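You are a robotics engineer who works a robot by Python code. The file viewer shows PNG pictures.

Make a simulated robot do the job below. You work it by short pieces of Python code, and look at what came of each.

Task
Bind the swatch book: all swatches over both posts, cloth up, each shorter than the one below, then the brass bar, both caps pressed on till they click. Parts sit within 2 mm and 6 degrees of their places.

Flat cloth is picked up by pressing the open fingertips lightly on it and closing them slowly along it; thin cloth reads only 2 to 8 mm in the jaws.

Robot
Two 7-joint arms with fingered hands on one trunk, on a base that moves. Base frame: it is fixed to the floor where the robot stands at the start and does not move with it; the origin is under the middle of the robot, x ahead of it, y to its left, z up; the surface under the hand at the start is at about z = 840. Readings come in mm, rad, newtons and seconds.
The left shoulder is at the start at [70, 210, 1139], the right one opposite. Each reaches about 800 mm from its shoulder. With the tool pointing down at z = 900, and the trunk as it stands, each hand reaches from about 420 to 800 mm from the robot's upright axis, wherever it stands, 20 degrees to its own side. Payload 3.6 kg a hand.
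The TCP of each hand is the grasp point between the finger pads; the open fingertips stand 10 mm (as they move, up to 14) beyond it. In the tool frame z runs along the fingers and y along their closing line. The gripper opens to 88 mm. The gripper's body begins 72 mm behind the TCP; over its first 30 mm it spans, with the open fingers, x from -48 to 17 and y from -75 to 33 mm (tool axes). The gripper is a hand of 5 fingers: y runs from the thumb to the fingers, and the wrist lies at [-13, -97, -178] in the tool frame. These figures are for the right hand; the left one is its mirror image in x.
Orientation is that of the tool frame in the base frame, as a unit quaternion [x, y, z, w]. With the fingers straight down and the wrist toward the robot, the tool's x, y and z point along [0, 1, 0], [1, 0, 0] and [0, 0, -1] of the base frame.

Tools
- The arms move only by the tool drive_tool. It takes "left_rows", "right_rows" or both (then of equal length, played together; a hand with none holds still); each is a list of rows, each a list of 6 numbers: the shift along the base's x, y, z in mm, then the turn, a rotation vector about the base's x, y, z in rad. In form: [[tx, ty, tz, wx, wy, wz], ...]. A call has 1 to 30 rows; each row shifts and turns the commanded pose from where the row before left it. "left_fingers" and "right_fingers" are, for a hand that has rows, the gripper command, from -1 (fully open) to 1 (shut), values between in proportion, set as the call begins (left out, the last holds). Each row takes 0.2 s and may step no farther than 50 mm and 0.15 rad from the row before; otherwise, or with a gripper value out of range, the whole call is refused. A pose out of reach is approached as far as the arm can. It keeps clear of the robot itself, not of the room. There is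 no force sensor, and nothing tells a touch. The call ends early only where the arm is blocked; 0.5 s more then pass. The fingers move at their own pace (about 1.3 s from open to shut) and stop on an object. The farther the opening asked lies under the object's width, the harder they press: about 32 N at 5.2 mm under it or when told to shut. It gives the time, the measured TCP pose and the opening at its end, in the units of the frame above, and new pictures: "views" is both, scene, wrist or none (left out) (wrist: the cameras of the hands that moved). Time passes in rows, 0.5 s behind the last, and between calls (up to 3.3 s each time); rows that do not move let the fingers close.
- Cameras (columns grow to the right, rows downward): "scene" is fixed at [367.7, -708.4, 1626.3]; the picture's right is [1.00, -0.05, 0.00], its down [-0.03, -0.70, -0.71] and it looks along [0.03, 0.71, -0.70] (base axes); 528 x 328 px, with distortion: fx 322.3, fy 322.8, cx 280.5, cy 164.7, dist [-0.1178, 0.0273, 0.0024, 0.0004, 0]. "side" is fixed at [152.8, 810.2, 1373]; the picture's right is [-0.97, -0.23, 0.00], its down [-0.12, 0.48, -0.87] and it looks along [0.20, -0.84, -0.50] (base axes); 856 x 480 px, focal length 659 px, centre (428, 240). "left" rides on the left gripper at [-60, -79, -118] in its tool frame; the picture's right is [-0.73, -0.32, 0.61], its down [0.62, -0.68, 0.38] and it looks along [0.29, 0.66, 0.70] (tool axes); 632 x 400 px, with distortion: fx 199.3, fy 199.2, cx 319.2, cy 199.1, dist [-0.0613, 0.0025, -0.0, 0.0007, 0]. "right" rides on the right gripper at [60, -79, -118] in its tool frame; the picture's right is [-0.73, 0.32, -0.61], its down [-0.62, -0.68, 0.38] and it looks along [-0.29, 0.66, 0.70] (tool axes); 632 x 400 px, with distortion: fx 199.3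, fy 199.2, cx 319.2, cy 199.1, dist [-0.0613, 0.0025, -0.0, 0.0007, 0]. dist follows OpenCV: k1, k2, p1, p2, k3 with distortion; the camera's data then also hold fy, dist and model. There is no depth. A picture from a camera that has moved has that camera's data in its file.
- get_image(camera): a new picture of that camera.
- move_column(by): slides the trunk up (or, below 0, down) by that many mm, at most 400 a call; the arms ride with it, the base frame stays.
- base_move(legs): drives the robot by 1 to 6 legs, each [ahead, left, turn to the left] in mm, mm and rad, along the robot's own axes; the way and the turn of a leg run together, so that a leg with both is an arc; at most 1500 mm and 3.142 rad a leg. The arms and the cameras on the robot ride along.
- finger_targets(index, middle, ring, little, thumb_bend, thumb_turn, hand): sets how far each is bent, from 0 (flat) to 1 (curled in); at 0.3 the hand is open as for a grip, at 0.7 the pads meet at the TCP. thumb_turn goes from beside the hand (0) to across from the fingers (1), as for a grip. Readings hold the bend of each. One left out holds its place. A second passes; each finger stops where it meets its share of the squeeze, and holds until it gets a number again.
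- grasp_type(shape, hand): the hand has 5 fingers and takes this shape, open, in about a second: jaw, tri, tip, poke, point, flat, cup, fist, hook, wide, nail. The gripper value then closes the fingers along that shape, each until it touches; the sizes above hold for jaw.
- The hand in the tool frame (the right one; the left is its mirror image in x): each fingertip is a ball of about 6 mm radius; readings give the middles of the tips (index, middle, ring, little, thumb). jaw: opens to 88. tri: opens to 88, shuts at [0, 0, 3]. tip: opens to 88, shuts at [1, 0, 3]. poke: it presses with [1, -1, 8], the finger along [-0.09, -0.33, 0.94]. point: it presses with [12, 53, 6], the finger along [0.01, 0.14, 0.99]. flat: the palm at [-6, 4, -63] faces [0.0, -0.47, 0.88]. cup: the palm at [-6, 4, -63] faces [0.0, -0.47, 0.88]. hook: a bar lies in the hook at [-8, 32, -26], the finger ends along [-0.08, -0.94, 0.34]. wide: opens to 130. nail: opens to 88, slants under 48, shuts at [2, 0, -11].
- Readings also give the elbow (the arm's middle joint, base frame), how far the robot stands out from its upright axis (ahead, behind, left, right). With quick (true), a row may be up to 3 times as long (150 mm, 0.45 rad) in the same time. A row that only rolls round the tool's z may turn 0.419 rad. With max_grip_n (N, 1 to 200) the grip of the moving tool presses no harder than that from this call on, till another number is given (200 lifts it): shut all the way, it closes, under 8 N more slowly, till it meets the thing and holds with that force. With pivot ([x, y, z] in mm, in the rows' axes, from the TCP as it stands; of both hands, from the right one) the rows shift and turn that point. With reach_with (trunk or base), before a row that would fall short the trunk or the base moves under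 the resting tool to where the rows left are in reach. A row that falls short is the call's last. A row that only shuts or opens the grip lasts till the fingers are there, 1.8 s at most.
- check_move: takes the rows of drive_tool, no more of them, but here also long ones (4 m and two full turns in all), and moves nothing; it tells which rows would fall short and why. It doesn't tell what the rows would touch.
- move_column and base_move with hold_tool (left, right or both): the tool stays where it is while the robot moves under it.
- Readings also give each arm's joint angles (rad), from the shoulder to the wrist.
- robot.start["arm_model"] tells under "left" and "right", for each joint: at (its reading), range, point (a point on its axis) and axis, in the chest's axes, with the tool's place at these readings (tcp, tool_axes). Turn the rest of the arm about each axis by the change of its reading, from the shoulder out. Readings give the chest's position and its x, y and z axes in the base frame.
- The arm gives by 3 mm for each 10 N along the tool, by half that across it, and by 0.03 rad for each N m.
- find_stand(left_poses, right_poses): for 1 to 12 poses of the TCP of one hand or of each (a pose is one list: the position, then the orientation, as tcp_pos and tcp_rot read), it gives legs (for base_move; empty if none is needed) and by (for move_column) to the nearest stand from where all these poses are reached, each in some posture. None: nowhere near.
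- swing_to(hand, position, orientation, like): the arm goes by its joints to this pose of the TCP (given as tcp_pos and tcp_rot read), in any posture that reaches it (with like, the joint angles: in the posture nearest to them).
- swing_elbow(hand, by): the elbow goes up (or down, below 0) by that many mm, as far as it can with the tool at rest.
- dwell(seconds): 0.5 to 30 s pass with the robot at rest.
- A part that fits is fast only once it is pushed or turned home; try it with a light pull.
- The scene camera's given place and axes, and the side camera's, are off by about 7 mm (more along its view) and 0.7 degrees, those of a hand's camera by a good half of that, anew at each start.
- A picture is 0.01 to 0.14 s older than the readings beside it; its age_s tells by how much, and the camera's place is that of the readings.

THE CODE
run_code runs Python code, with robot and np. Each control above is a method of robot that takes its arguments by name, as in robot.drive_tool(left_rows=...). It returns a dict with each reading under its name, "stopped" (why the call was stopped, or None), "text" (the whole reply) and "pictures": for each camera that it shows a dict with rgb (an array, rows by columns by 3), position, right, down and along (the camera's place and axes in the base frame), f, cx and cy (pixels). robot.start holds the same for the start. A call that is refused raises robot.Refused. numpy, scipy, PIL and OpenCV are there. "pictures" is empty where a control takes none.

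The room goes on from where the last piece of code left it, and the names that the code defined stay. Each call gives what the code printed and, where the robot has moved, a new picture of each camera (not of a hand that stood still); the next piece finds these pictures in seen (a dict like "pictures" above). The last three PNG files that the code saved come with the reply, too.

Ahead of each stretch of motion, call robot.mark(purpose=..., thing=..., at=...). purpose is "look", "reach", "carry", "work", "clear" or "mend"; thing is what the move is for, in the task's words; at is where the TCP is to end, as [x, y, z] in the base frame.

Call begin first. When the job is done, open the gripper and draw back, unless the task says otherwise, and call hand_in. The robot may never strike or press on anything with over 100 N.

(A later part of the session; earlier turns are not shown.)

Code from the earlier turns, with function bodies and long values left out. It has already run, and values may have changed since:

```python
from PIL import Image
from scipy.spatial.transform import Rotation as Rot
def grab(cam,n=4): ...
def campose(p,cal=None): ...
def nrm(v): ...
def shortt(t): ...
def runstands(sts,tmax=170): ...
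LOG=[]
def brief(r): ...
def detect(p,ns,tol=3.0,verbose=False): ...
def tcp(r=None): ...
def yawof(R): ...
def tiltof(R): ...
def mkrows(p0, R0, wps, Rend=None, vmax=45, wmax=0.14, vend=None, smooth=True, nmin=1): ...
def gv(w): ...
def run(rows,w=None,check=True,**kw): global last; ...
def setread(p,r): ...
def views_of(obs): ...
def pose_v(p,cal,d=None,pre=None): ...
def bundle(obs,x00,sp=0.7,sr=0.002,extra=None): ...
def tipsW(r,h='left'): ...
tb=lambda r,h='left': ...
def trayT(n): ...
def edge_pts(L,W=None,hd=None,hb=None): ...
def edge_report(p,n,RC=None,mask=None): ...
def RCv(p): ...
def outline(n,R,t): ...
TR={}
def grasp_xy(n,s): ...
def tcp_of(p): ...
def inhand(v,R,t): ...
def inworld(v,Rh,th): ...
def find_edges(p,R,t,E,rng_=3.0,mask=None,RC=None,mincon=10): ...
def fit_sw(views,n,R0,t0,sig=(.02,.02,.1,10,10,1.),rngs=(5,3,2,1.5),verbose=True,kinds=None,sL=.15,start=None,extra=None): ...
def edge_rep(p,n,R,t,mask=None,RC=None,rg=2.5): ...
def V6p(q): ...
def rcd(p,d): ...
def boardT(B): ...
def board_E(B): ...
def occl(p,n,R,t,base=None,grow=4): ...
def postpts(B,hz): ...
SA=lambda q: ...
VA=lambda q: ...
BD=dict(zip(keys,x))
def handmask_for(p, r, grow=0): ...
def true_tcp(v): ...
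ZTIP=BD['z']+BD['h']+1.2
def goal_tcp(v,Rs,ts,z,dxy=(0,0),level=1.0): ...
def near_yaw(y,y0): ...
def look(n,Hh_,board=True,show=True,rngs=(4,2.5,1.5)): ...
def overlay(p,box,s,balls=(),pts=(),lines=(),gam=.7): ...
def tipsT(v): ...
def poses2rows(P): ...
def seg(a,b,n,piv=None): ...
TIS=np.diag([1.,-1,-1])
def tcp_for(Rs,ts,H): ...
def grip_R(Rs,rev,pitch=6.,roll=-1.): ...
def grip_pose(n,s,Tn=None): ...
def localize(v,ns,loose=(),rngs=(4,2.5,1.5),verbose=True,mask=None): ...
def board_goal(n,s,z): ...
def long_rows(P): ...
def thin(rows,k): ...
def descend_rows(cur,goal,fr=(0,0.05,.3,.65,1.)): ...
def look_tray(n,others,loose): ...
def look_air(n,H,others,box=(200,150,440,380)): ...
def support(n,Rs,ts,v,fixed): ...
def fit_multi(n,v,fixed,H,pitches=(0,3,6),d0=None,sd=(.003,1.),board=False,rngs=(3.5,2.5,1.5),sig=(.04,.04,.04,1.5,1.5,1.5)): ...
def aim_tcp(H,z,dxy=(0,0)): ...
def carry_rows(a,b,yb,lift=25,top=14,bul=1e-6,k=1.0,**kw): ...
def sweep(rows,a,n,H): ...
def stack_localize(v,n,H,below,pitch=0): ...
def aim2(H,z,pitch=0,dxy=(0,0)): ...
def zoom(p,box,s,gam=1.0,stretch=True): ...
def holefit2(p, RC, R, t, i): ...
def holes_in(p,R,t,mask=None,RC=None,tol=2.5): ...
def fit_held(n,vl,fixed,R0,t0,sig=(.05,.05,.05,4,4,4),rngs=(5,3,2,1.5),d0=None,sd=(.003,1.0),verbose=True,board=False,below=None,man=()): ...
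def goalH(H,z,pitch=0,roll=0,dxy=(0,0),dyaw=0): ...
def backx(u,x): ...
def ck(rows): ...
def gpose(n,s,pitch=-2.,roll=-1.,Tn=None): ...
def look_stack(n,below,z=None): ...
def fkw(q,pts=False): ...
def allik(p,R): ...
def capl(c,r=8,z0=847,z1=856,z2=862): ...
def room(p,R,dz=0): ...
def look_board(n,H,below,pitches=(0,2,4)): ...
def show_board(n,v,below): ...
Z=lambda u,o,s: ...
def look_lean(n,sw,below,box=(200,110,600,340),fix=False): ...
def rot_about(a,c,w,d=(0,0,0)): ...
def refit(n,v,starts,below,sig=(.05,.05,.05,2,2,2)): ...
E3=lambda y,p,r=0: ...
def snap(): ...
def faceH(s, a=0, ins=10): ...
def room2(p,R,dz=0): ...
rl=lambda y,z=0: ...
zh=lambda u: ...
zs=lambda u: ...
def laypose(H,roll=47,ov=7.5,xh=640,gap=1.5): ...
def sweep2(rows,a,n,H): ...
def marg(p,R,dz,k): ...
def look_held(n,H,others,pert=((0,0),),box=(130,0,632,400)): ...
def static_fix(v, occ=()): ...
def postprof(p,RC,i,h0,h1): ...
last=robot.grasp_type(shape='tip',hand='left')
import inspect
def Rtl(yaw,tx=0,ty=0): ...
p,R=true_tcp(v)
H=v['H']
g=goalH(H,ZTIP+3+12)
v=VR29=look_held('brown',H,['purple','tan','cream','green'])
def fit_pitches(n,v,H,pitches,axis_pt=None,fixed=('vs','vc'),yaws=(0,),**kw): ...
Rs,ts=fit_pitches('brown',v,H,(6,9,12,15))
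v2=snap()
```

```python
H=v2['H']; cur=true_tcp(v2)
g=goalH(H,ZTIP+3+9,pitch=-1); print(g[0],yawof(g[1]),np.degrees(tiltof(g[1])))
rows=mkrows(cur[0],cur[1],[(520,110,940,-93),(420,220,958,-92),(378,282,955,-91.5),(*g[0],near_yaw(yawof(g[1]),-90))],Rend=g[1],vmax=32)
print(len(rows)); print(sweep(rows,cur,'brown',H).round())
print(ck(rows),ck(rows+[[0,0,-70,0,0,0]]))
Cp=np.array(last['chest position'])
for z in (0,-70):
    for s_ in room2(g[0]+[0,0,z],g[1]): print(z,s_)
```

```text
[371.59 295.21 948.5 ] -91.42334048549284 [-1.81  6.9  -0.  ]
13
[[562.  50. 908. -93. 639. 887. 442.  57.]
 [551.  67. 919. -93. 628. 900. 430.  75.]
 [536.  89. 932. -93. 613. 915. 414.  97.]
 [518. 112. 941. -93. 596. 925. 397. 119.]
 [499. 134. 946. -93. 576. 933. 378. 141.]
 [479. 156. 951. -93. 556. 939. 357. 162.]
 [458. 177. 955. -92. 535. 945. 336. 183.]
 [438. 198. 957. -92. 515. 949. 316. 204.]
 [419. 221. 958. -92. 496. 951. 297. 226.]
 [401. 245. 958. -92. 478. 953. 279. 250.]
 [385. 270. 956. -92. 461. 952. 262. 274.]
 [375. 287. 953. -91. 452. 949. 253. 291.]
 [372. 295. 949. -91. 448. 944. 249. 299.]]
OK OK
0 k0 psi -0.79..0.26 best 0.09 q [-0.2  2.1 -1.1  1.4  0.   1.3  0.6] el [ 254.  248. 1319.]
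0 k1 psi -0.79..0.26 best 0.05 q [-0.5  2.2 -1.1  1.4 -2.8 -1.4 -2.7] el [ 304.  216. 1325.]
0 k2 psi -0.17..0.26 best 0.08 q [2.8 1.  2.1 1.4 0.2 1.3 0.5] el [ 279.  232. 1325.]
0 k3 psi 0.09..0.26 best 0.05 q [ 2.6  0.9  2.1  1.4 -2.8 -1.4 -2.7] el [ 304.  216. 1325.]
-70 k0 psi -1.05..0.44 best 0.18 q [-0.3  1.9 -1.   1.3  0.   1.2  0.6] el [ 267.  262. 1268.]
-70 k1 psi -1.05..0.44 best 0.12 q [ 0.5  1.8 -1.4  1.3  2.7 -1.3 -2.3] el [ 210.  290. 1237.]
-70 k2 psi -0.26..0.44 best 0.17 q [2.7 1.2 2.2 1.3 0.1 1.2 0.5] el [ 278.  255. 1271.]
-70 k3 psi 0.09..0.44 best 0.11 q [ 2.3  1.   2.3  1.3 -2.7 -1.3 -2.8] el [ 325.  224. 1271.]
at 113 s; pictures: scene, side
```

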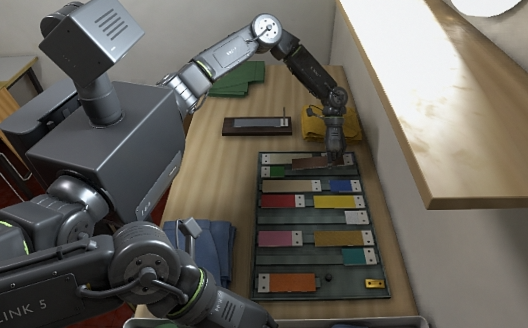

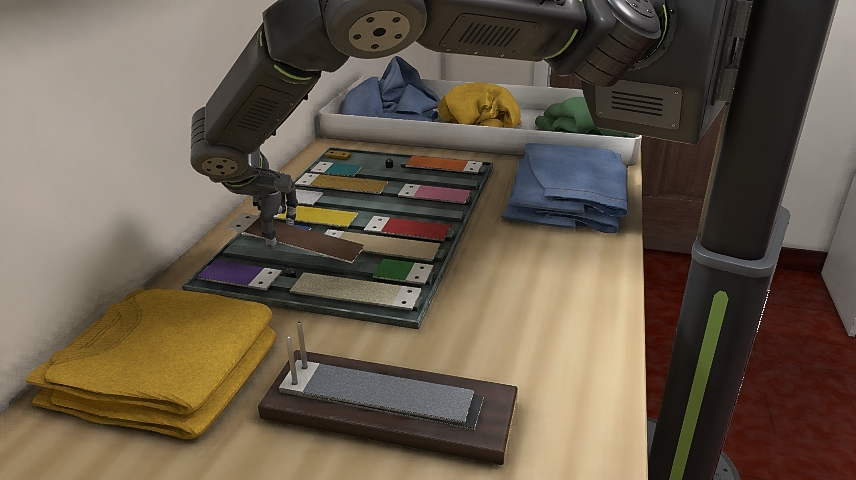

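```python
p0=tcp()[0]
last=robot.move_column(by=55); LOG.append(last); brief(last); dz=tcp()[0]-p0; print(dz)
cur=(cur[0]+[0,0,55],cur[1])
rows=mkrows(cur[0],cur[1],[(420,220,959,-92),(378,282,955,-91.5),(*g[0],near_yaw(yawof(g[1]),-90))],Rend=g[1],vmax=34)
print(len(rows),ck(rows+[[0,0,-70,0,0,0]]))
run(rows); print(last['left_fingertips'])
v=VR30=look_board('brown',H,'grey',pitches=(0,3,6))
```

```text
t 114.1 stopped None L [567.9, 42.3, 954.0] [0.999, -0.027, 0.019, 0.007] w 41.1 q [-0.95  2.1   0.2   1.49 -0.16  0.81  1.22] elbow [359.8, 197.9, 1319.0] chest [7.0, -183.6, 1248.5] base [5.2, -185.1, -0.317]
[-0.5  0.5 52.9]
12 OK
t 117.5 None [371.2 296.5 946.9] yaw -91.15 tilt [-2.22  6.9 ] w 40.8 q [-0.08  1.92 -1.1   1.35 -0.09  1.25  0.68] el [ 246.  270. 1331.] chest 1248.4
[[-0.5, 27.1, 4.0], [8.6, -1.9, -49.6], [21.9, -3.5, -54.7], [31.0, -4.9, -58.6], [-0.2, -28.2, 3.1]]
brown score 229 (start 6) t [432.27 293.81 955.74] yaw -1.67 head up 8.48 roll 0.03 d [-0.13 -0.02 -0.01] [ 0.29 -1.85  1.18]
   tcp in swatch frame [-61.55  -0.54   1.04] pitch in hand -15.03 tips [[-62.7, -27.8, -1.6], [-40.4, 3.5, 46.6], [-26.3, 5.4, 48.0], [-16.5, 7.0, 49.4], [-63.0, 27.5, -3.0]]
   off aim [-0.66 -1.3 ] height of underside over tips 17.8 yaw err -0.44
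at 118 s; pictures: scene, right, left, side, a.png
```

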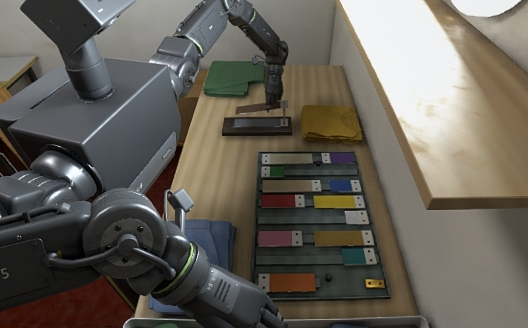

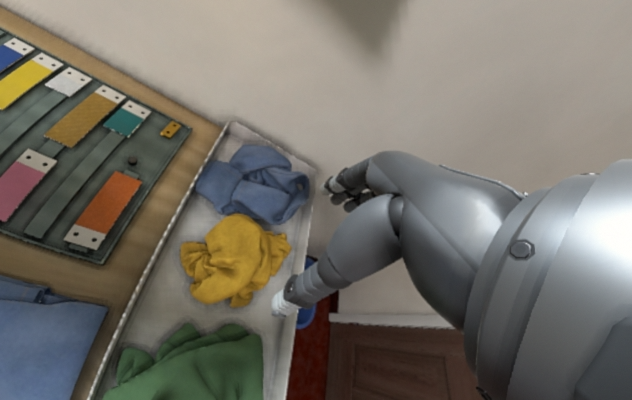

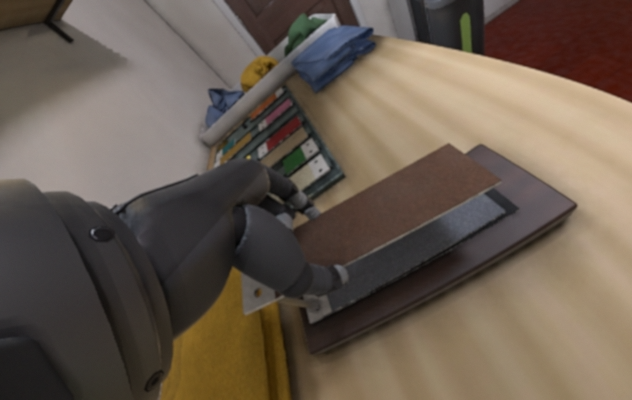

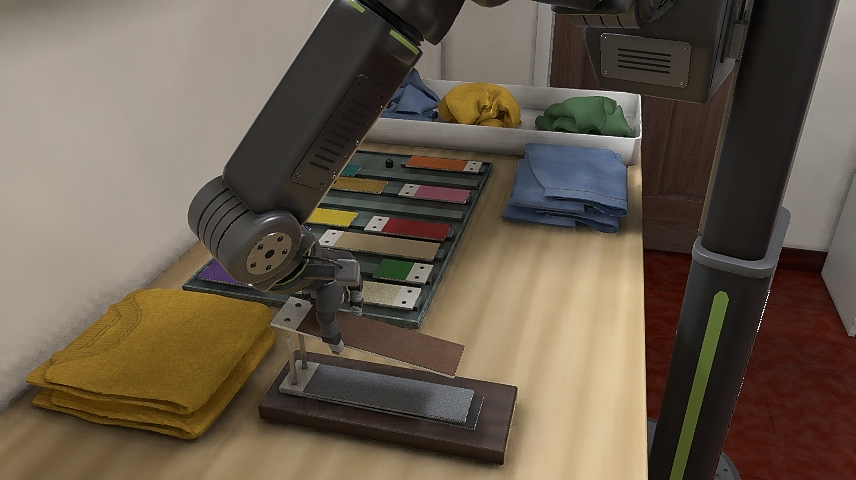

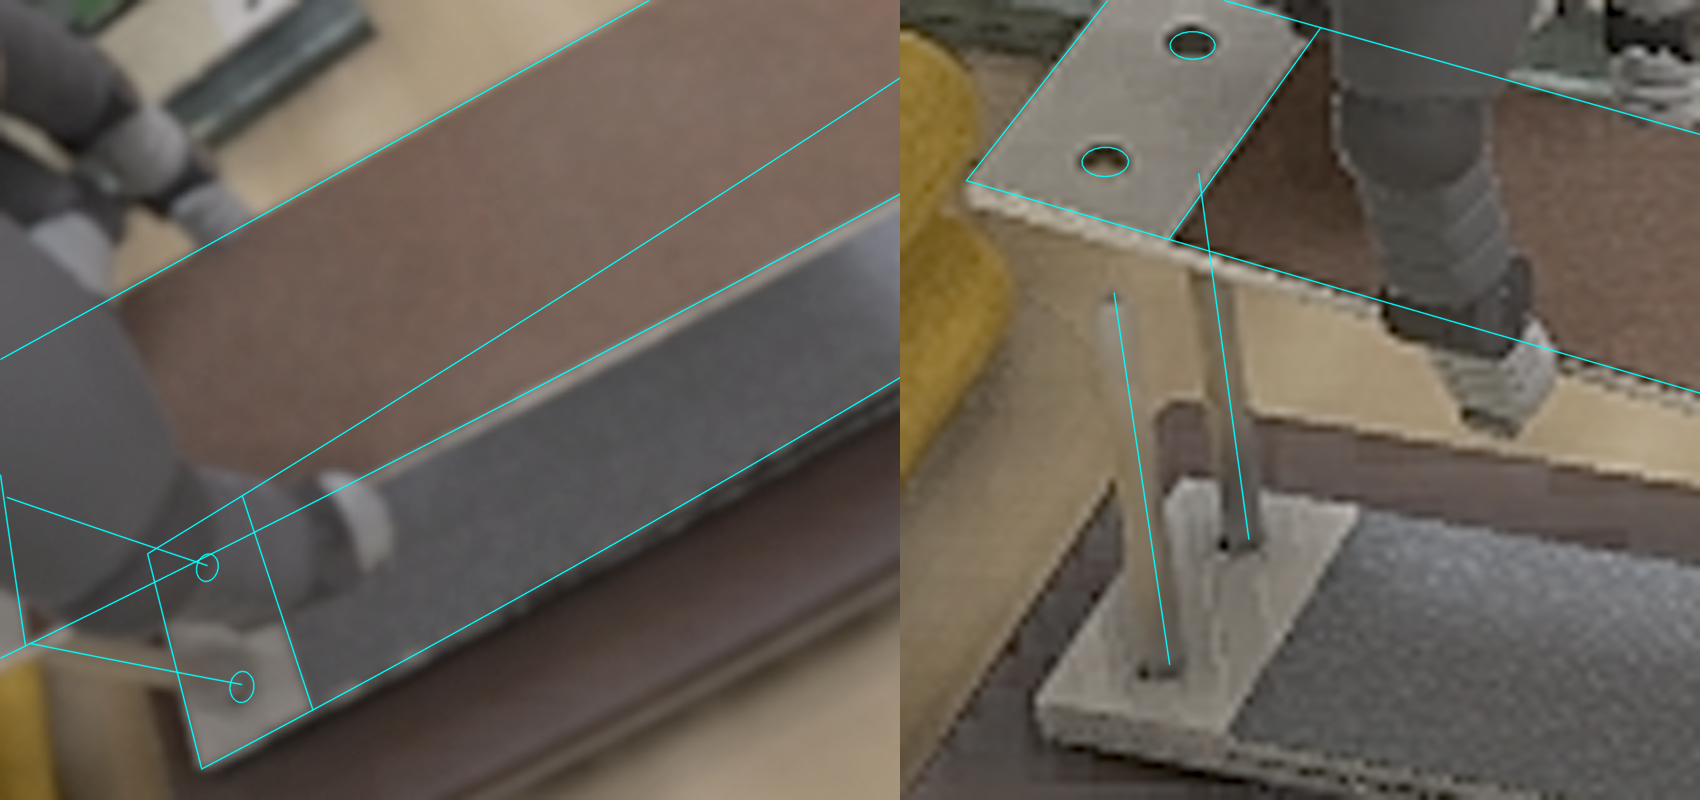

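```python
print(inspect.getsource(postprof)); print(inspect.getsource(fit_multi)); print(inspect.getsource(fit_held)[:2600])
v['vs']=grab('side',8)
def postedges(p,RC,z0,z1):
    out=[]
    for a,b in zip(postpts(BD,z0-BD['z']),postpts(BD,z1-BD['z'])):
        e=nrm(np.cross(b-a,a-RC[1]))*2.5; out+=[np.linspace(a+e,b+e,5),np.linspace(a-e,b-e,5)]
    return out
Rs,ts=v['sw']
i1=overlay(v['vs'],(268,295,328,400),10,lines=outline('brown',Rs,ts)+postedges(v['vs'],campose(v['vs']),870,931))
i2=overlay(v,(235,260,335,330),10,lines=outline('brown',Rs,ts)+postedges(v,rcd(v,v['d']),870,931)+outline('grey',*TR['grey']))
Image.fromarray(np.hstack([i1,zoom(v['vs'],(268,295,328,400),10,.8)])).save('a.png'); Image.fromarray(np.vstack([i2,zoom(v,(235,260,335,330),10,.8)])).save('b.png')
```

```text
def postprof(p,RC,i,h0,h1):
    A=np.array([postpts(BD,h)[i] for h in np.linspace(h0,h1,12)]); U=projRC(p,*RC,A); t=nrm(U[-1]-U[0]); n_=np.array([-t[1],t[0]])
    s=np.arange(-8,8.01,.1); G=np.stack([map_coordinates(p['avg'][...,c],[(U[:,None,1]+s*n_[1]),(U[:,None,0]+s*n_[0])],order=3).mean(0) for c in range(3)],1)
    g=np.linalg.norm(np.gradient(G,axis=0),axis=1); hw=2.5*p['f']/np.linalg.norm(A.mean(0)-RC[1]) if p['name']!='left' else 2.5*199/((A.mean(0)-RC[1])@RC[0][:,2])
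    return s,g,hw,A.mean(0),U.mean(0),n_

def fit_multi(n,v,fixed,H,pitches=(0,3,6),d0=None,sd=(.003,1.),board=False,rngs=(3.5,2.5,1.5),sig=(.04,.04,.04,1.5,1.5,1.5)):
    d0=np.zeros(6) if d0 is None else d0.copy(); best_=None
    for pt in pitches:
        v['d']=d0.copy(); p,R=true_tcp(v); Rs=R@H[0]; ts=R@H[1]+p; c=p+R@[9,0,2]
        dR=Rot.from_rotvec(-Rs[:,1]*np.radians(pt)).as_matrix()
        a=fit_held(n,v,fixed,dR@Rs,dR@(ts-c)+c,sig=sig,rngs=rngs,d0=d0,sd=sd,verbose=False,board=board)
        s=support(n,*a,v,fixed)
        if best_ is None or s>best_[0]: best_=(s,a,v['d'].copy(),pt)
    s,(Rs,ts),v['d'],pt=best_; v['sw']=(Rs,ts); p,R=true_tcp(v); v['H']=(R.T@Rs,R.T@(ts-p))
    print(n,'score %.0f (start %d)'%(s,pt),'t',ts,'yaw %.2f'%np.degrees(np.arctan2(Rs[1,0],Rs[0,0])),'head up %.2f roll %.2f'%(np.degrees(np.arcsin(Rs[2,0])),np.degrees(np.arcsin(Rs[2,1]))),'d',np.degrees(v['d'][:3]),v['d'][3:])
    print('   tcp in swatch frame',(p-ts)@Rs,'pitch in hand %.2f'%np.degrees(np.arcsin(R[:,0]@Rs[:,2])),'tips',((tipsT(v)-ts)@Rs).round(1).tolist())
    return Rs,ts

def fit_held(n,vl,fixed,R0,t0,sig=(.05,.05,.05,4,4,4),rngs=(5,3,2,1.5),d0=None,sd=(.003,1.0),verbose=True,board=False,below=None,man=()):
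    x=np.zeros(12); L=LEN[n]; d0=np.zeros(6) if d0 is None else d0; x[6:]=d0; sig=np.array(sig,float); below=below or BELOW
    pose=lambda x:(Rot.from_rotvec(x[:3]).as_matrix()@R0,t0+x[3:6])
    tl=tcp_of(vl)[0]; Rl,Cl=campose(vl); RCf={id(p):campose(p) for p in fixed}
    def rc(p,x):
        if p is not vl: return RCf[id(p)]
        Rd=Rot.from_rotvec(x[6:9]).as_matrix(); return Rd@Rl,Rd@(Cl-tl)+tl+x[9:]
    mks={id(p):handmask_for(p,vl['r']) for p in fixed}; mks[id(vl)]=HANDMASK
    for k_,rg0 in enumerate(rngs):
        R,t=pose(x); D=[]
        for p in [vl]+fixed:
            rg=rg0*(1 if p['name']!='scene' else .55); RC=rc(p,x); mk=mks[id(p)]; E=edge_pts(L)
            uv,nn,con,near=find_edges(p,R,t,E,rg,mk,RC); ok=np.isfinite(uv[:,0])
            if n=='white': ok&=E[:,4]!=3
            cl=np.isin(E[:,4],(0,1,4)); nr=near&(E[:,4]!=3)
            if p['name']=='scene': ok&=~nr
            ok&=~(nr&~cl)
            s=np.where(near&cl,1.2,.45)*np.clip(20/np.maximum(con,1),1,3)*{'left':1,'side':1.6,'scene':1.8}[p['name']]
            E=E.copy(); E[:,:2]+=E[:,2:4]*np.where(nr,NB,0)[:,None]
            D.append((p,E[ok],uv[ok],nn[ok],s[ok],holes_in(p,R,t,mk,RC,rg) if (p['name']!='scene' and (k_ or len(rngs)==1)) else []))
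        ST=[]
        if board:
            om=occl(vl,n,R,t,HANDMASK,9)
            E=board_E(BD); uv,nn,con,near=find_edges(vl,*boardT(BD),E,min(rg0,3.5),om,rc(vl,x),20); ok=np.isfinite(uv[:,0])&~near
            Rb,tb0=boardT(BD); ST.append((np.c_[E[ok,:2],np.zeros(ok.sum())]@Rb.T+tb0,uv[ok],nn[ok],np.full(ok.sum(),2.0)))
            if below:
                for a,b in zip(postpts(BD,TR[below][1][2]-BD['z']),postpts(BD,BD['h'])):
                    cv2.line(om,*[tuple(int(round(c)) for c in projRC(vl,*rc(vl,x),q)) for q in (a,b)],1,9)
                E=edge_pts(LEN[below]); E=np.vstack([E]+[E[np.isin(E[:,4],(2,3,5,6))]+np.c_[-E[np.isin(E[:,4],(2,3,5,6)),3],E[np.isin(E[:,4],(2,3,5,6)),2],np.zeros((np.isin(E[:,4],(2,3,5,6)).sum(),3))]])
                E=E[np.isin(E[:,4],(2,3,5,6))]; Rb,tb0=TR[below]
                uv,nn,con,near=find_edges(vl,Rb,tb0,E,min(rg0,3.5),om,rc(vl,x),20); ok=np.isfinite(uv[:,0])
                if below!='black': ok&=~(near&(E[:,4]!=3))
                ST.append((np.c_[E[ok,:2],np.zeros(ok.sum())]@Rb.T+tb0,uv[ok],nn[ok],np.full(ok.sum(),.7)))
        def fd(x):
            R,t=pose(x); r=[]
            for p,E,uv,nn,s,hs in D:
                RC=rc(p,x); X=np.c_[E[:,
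at 118 s; pictures: a.png, b.png
```

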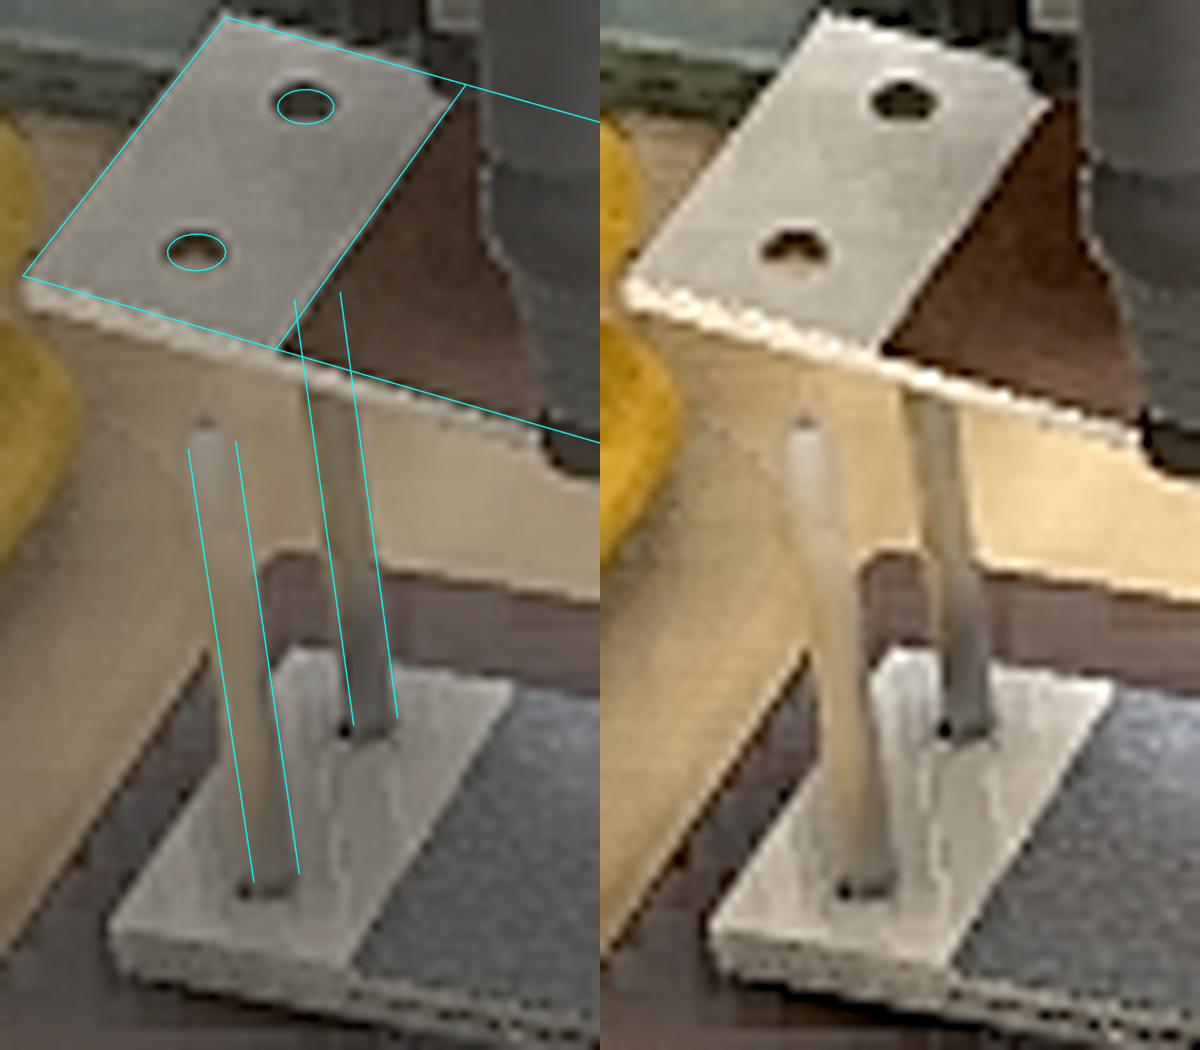

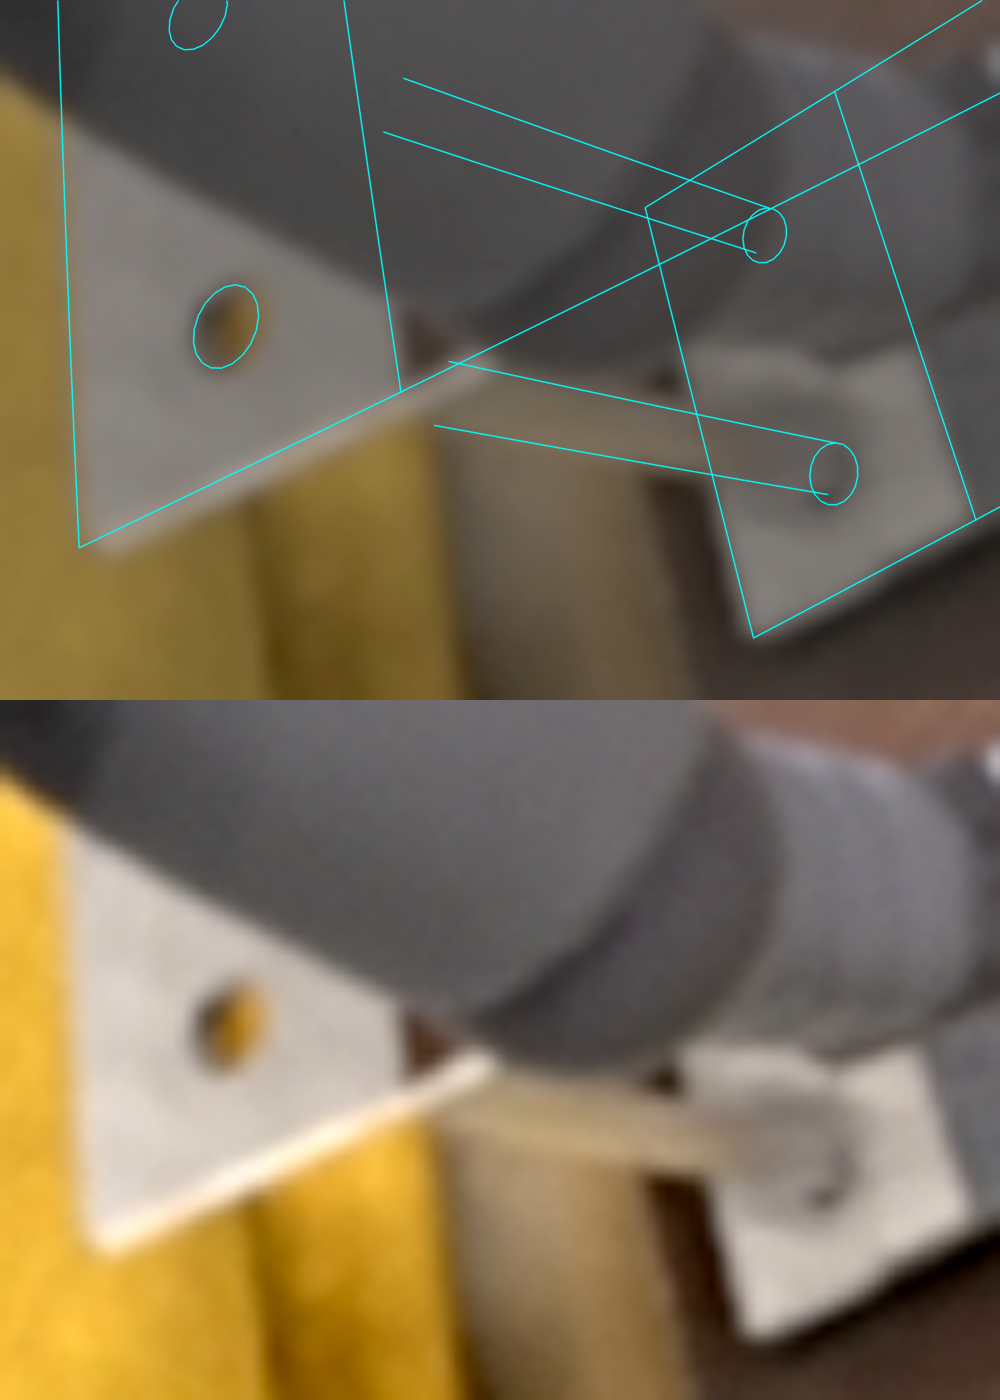

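```python
v=VR30; H=v['H']; cur=true_tcp(v)
g=goalH(H,ZTIP+3+4,pitch=2.5,dxy=(0.15,0)); print(g[0]-cur[0],yawof(g[1]),np.degrees(tiltof(g[1])))
rows=poses2rows([cur]+seg(cur,g,3)); print(ck(rows),ck(rows+[[0,0,-45,0,0,0]]))
run(rows); print(last['left_fingertips'])
v=VR31=look_board('brown',H,'grey',pitches=(0,3,6))
def show2(n,v,below,hb=(235,240,345,330)):
    Rs,ts=v['sw']; z0=TR[below][1][2]
    i1=overlay(v['vs'],(262,300,342,400),9,lines=outline(n,Rs,ts)+postedges(v['vs'],campose(v['vs']),z0,931))
    i2=overlay(v,hb,10,lines=outline(n,Rs,ts)+postedges(v,rcd(v,v['d']),z0,931)+outline(below,*TR[below]))
    Image.fromarray(np.hstack([i1,i2[:900]])).save('a.png')
show2('brown',v,'grey')
```

```text
[ 0.45  0.84 -7.41] -90.74906234261373 [-2.19 12.56 -0.  ]
OK OK
t 119.5 None [372.4 296.5 940.3] yaw -90.35 tilt [-2.26 12.63] w 40.6 q [-0.15  1.86 -0.98  1.27 -0.18  1.33  0.82] el [ 254.  272. 1310.] chest 1248.4
[[0.7, 26.9, 2.9], [8.6, -1.9, -49.6], [21.9, -3.5, -54.7], [31.0, -4.9, -58.6], [-1.3, -27.9, 3.1]]
brown score 237 (start 3) t [434.34 296.67 944.74] yaw 0.94 head up 3.83 roll 0.03 d [-0.15 -0.01  0.03] [ 0.52 -3.2   1.57]
   tcp in swatch frame [-61.88  -1.02   0.98] pitch in hand -16.35 tips [[-62.5, -28.0, -0.9], [-39.6, 2.4, 46.0], [-25.4, 3.8, 47.1], [-15.5, 5.1, 48.2], [-63.5, 26.8, -2.8]]
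   off aim [1.29 1.58] height of underside over tips 6.8 yaw err 2.17
at 120 s; pictures: scene, left, side, a.png
```

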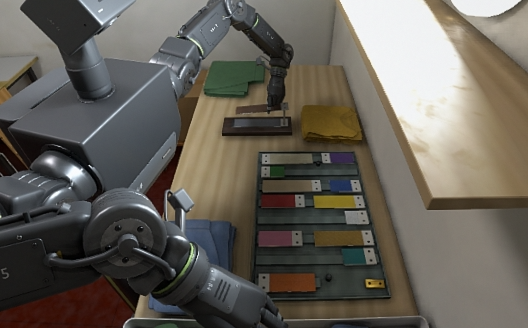

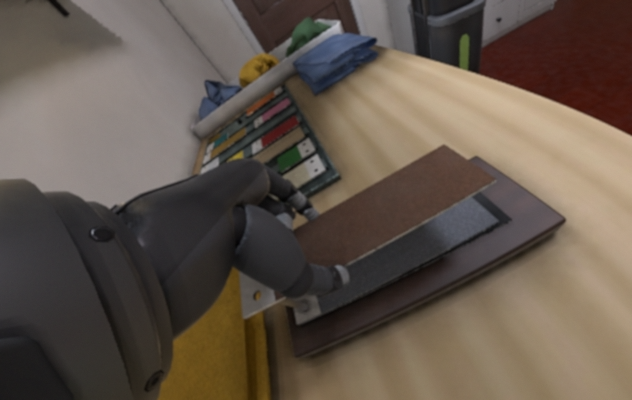

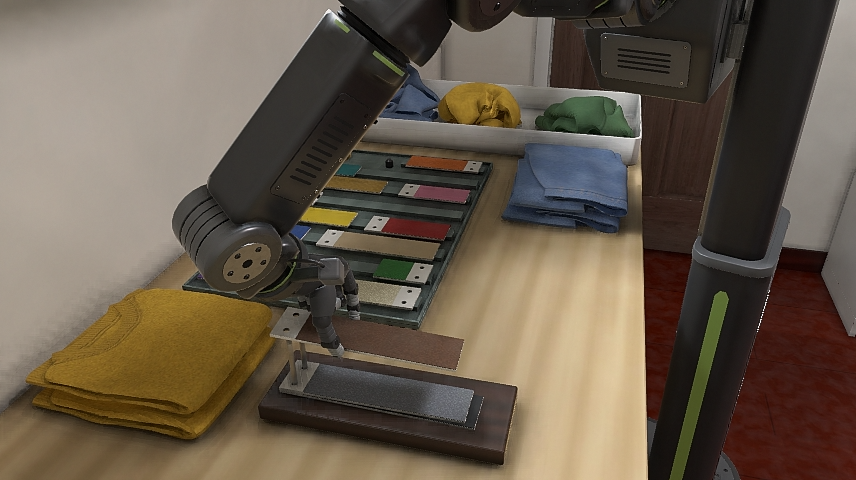

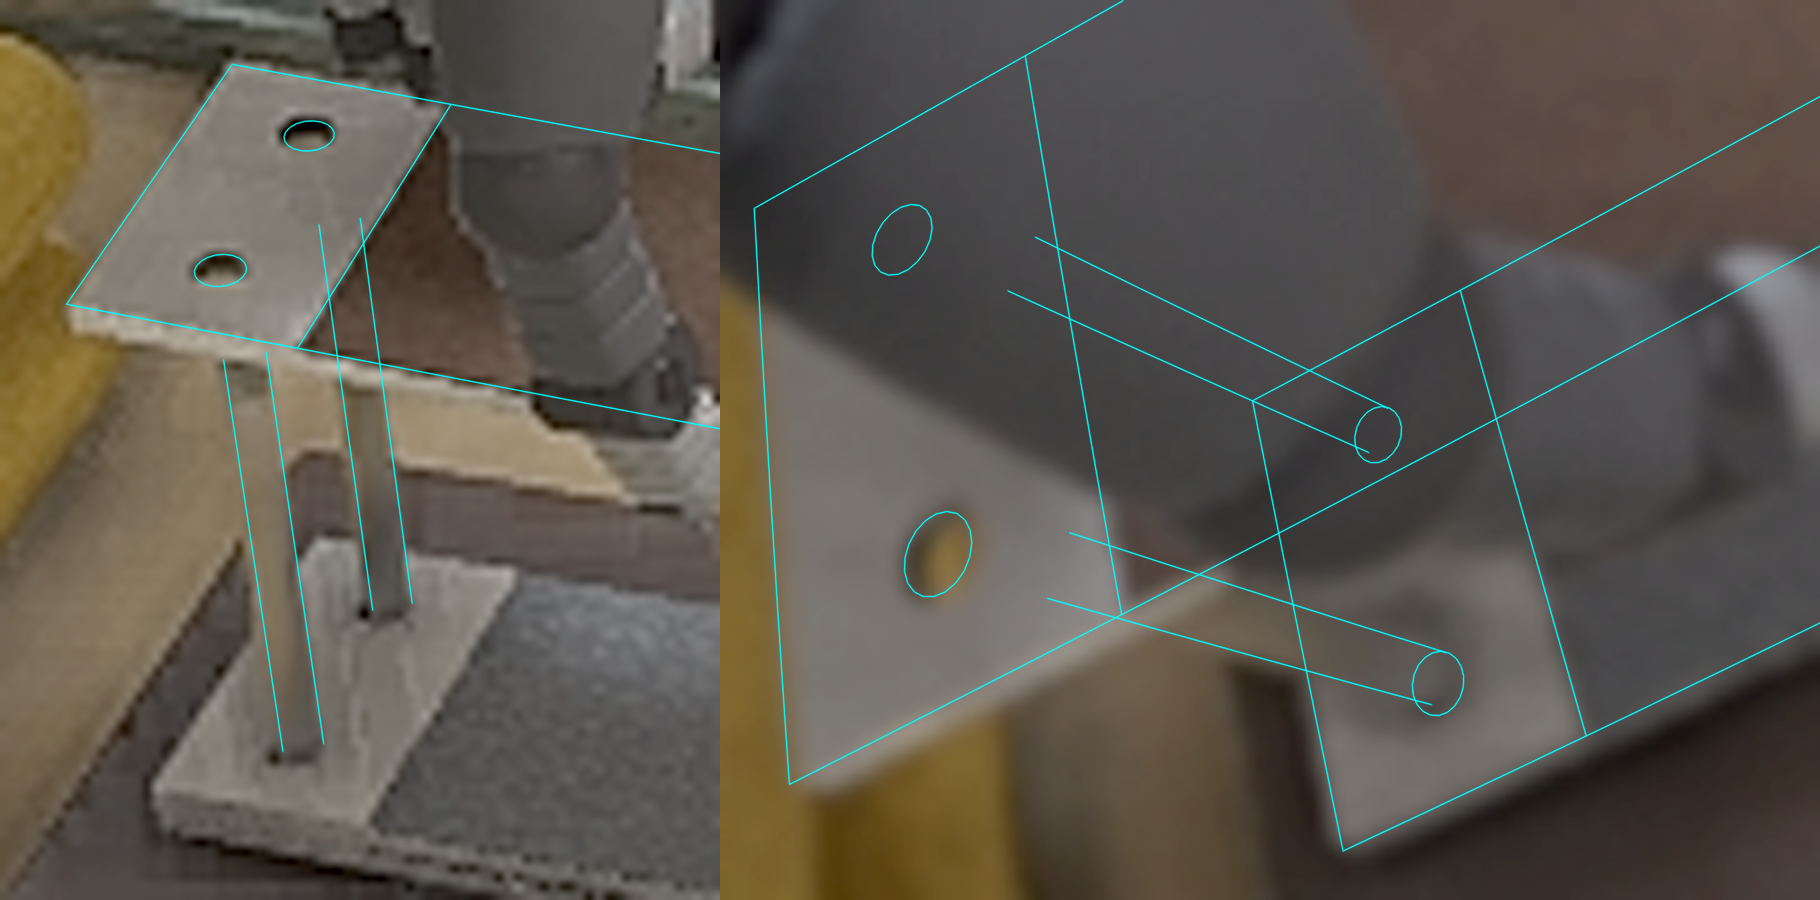

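```python
v=VR31; H=v['H']; cur=true_tcp(v)
g=goalH(H,ZTIP+3+0.8,pitch=3.6,dxy=(0.15,0),dyaw=0.5); print(g[0]-cur[0],yawof(g[1]),np.degrees(tiltof(g[1])))
rows=poses2rows([cur]+seg(cur,g,2))
run(rows); print(last['left_fingertips'])
v=VR32=look_board('brown',H,'grey',pitches=(0,2)); show2('brown',v,'grey')
```

```text
[-1.18  0.23 -5.76] -92.1664812315935 [-1.9  12.84 -0.  ]
t 120.5 None [369.8 297.4 935.7] yaw -92.07 tilt [-1.83 12.78] w 40.6 q [-0.15  1.84 -0.96  1.26 -0.21  1.33  0.81] el [ 253.  270. 1304.] chest 1248.4
[[0.7, 26.9, 2.9], [8.6, -1.9, -49.6], [21.9, -3.5, -54.7], [31.0, -4.9, -58.6], [-1.3, -27.9, 3.1]]
brown score 240 (start 2) t [432.5  295.27 938.79] yaw -0.74 head up 4.01 roll -0.02 d [-0.12 -0.08 -0.03] [ 0.34 -3.45  1.51]
   tcp in swatch frame [-61.77  -1.05   1.12] pitch in hand -16.55 tips [[-62.4, -28.0, -0.8], [-39.3, 2.3, 46.1], [-25.1, 3.7, 47.1], [-15.2, 4.9, 48.2], [-63.4, 26.8, -2.6]]
   off aim [-0.54  0.17] height of underside over tips 0.9 yaw err 0.49
at 120 s; pictures: scene, left, side, a.png
```

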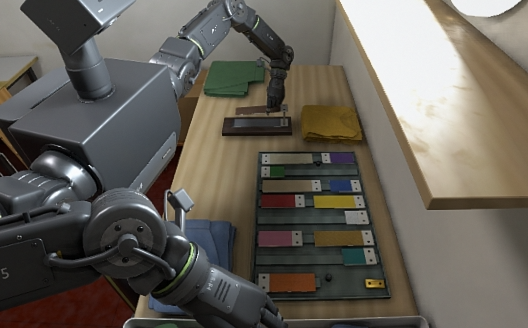

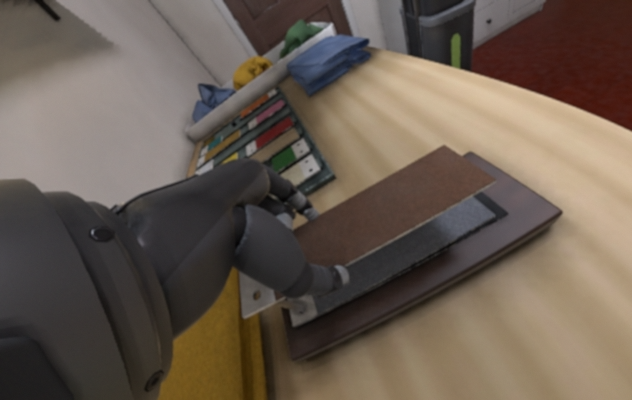

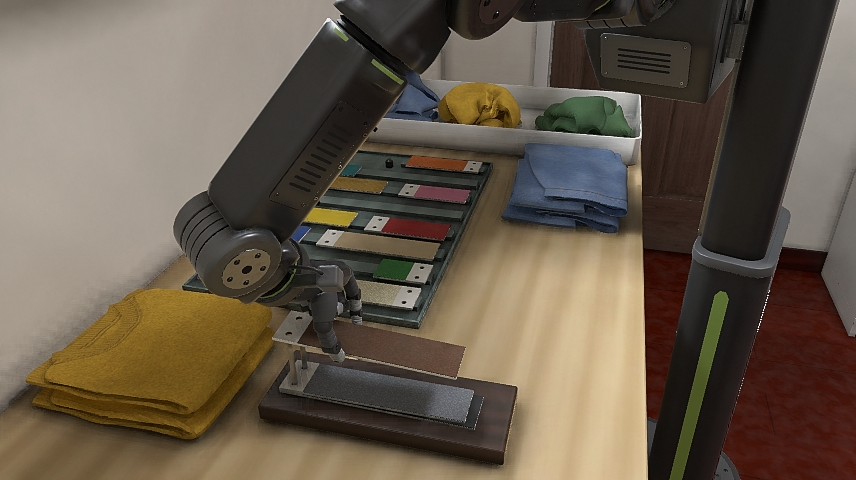

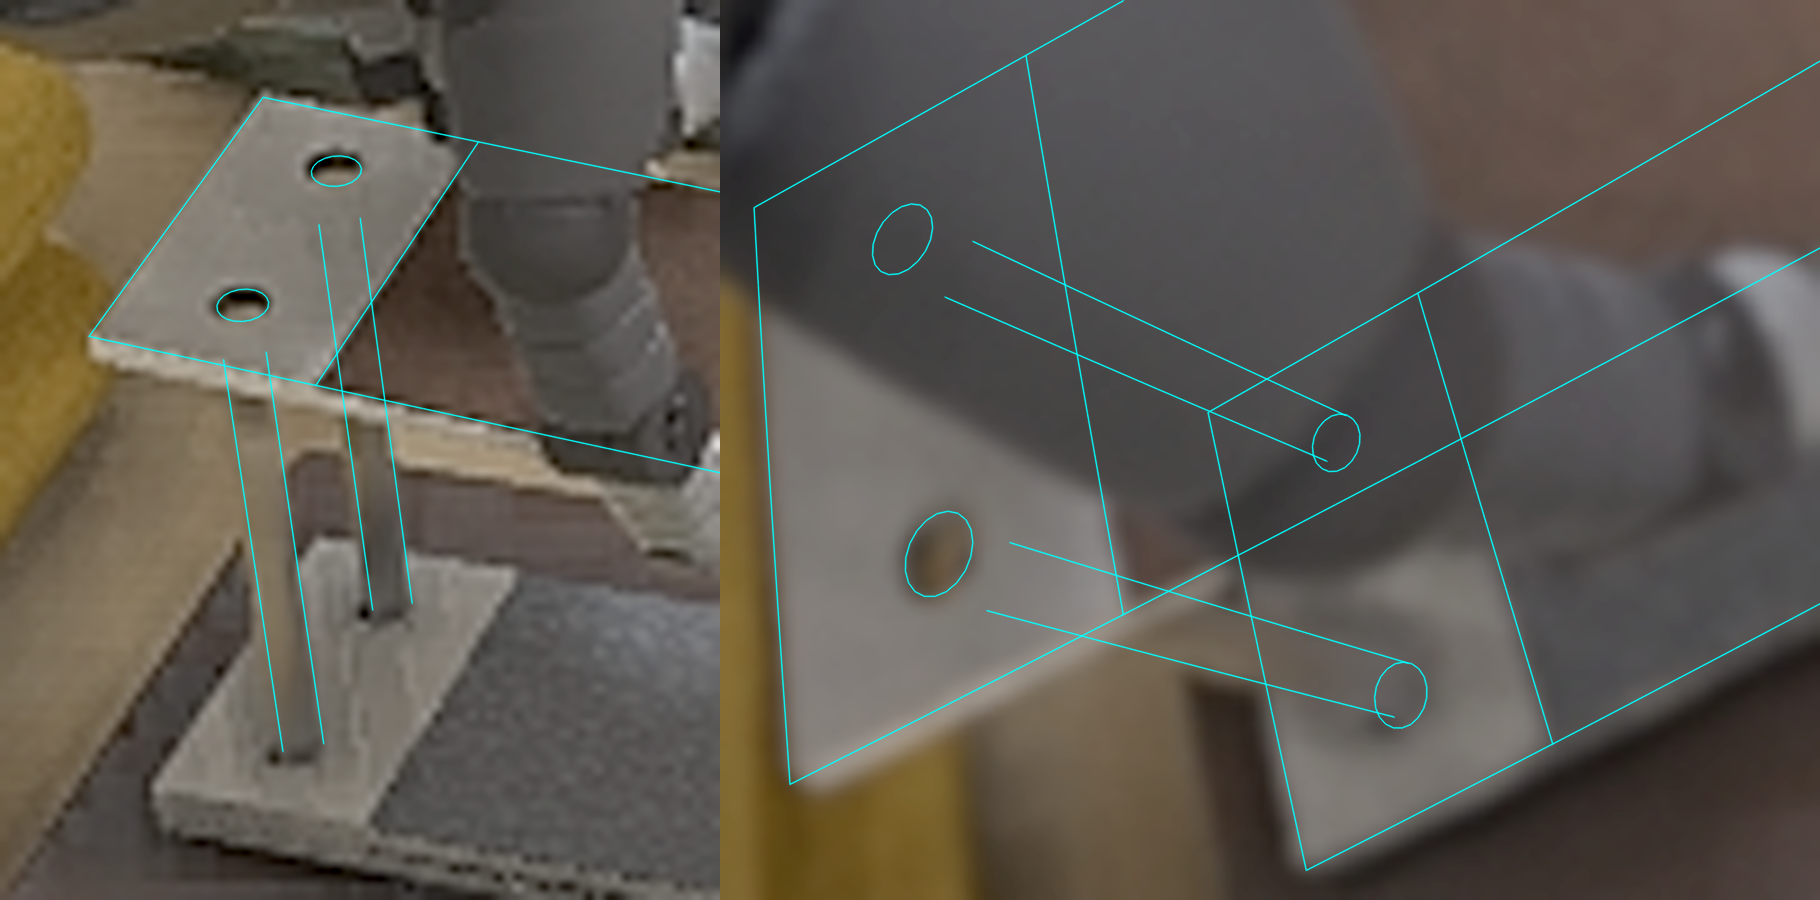

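```python
v=VR32; H=v['H']
run([[0.7,-0.15,-2,0,0,0],[0,0,-4,0,0,0],[0,0,-4,0,0,0]]); print(last['left_fingertips'])
v=VR33=look_board('brown',H,'grey',pitches=(0,3,6)); show2('brown',v,'grey')
```

```text
t 121.7 None [372.9 297.8 924.4] yaw -91.96 tilt [-1.85 12.77] w 40.7 q [-0.16  1.81 -0.94  1.24 -0.23  1.33  0.82] el [ 253.  275. 1295.] chest 1248.4
[[0.7, 26.9, 2.9], [8.6, -1.9, -49.6], [21.9, -3.5, -54.7], [31.0, -4.9, -58.6], [0.8, -28.4, 3.0]]
brown score 214 (start 3) t [433.52 294.09 932.07] yaw -2.04 head up 7.58 roll -0.32 d [-0.15 -0.01  0.08] [ 0.13 -2.19  1.25]
   tcp in swatch frame [-62.26  -1.08   1.44] pitch in hand -20.21 tips [[-62.3, -28.1, -0.6], [-37.1, 2.5, 44.9], [-22.9, 4.3, 45.1], [-13.0, 5.8, 45.5], [-62.8, 27.2, -2.6]]
   off aim [ 0.57 -1.03] height of underside over tips -5.9 yaw err -0.81
at 122 s; pictures: scene, left, side, a.png
```

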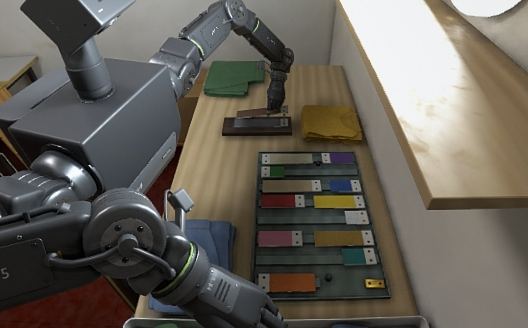

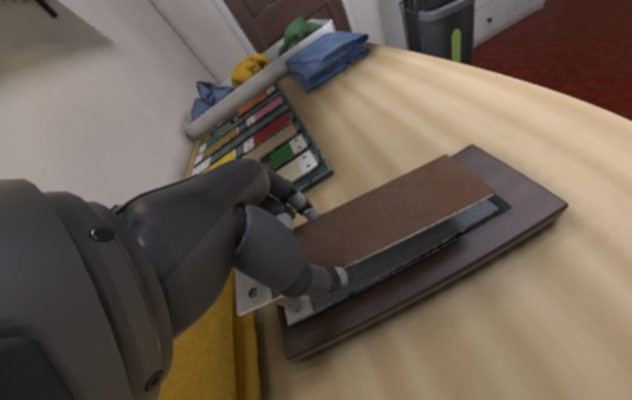

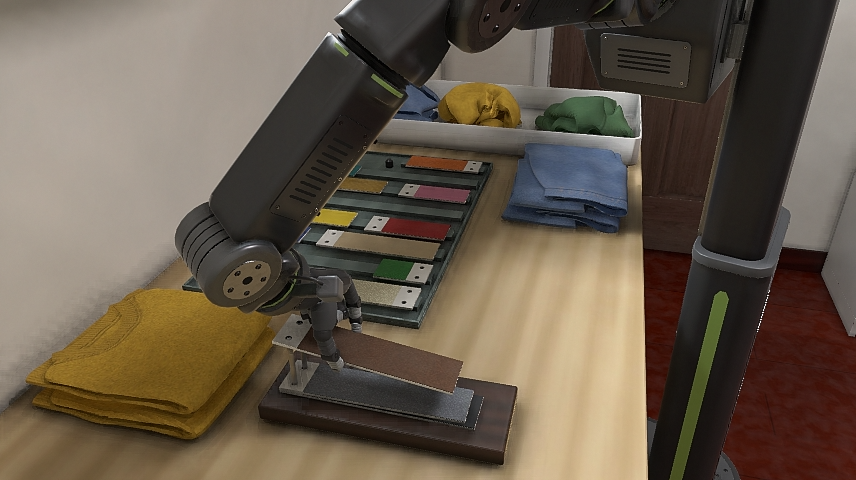

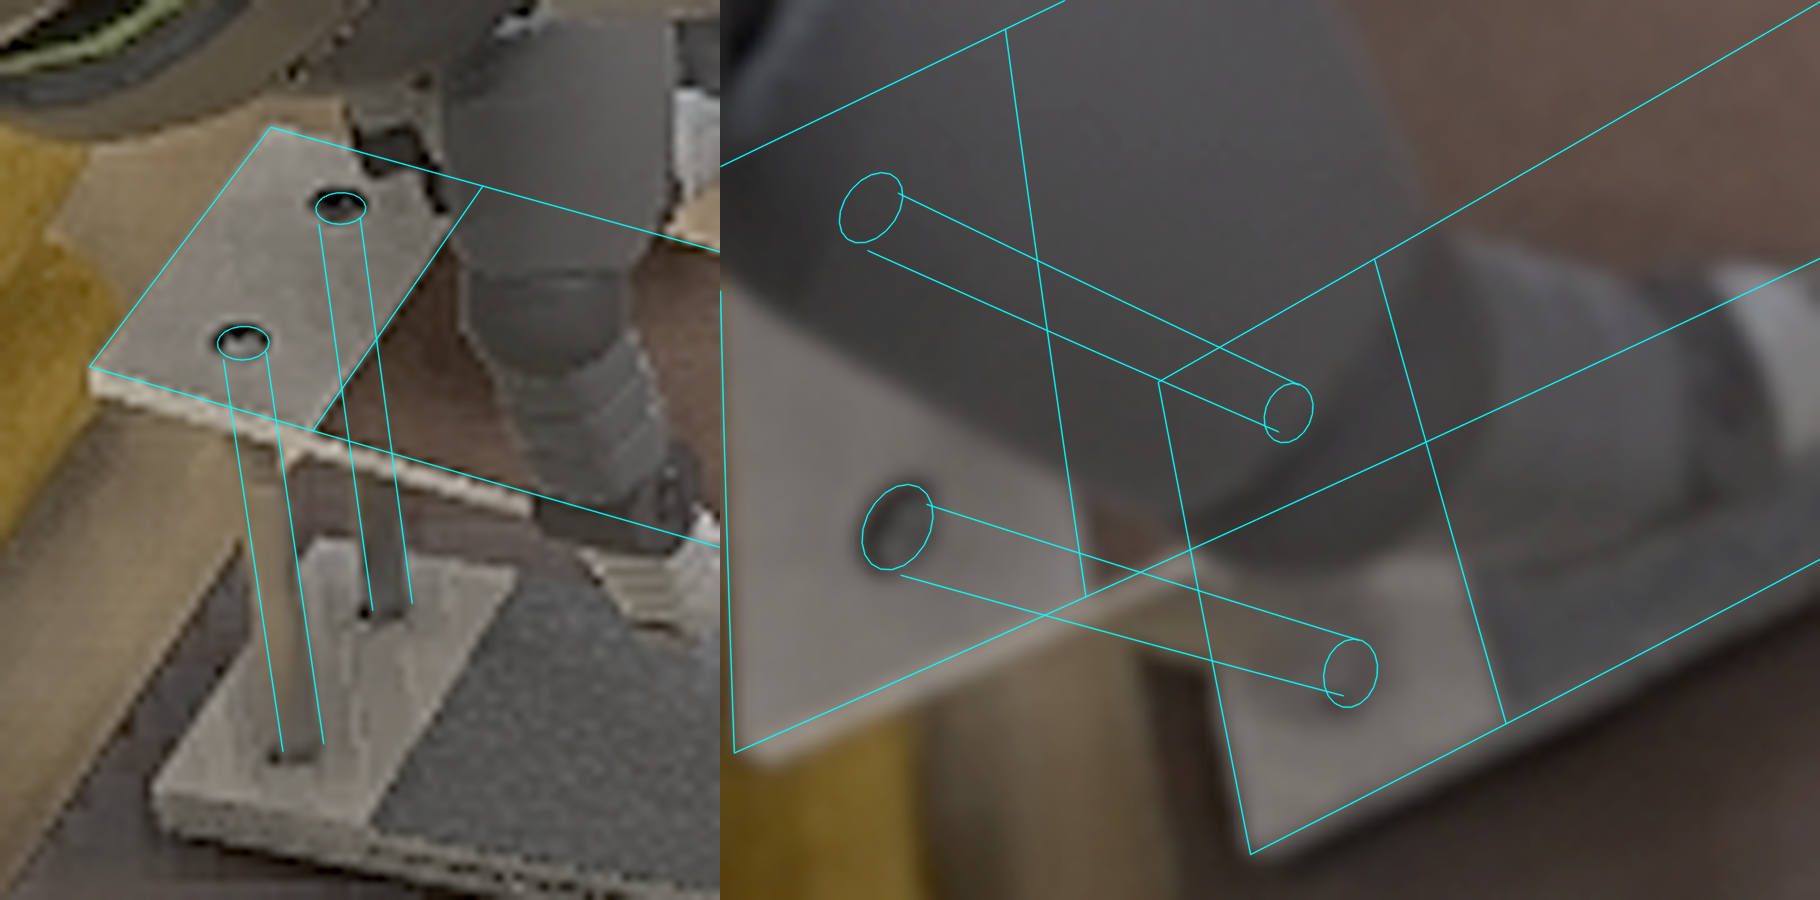

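```python
v['vs']=grab('side',10); v3=grab('left',8); v['avg']=v3['avg']; v['rgb']=v3['rgb']
Rs,ts=v['sw']
tipc=[np.linspace(a,b,3) for a,b in zip(postpts(BD,ts[2]-BD['z']),postpts(BD,ZTIP-BD['z']))]
i1=np.hstack([zoom(v['vs'],(278,312,312,348),22,1.),overlay(v['vs'],(278,312,312,348),22,lines=outline('brown',Rs,ts)+tipc)])
Image.fromarray(i1).save('a.png')
i2=np.vstack([zoom(v,(240,280,310,320),20,1.),overlay(v,(240,280,310,320),20,lines=outline('brown',Rs,ts)+tipc+postedges(v,rcd(v,v['d']),870,931))])
Image.fromarray(i2).save('b.png')
for k in (VR30,VR31,VR32,VR33): print(true_tcp(k)[0],yawof(true_tcp(k)[1]),k['H'][1],Rot.from_matrix(k['H'][0]@TIS).as_euler('ZYX',degrees=True))
```

```text
[371.25 295.04 947.69] -91.30900282235078 [ 59.71   0.32 -14.95] [ 0.87 15.    2.53]
[372.56 294.64 941.59] -90.49095480965273 [ 59.6   -2.15 -16.57] [-1.06 16.41  2.14]
[370.8  295.02 935.58] -92.1773500546935 [ 59.47  -2.2  -16.61] [-1.06 16.6   2.04]
[371.61 295.22 925.3 ] -92.01593065028443 [ 58.92  -0.5  -20.18] [ 0.62 20.2   2.14]
at 122 s; pictures: a.png, b.png
```

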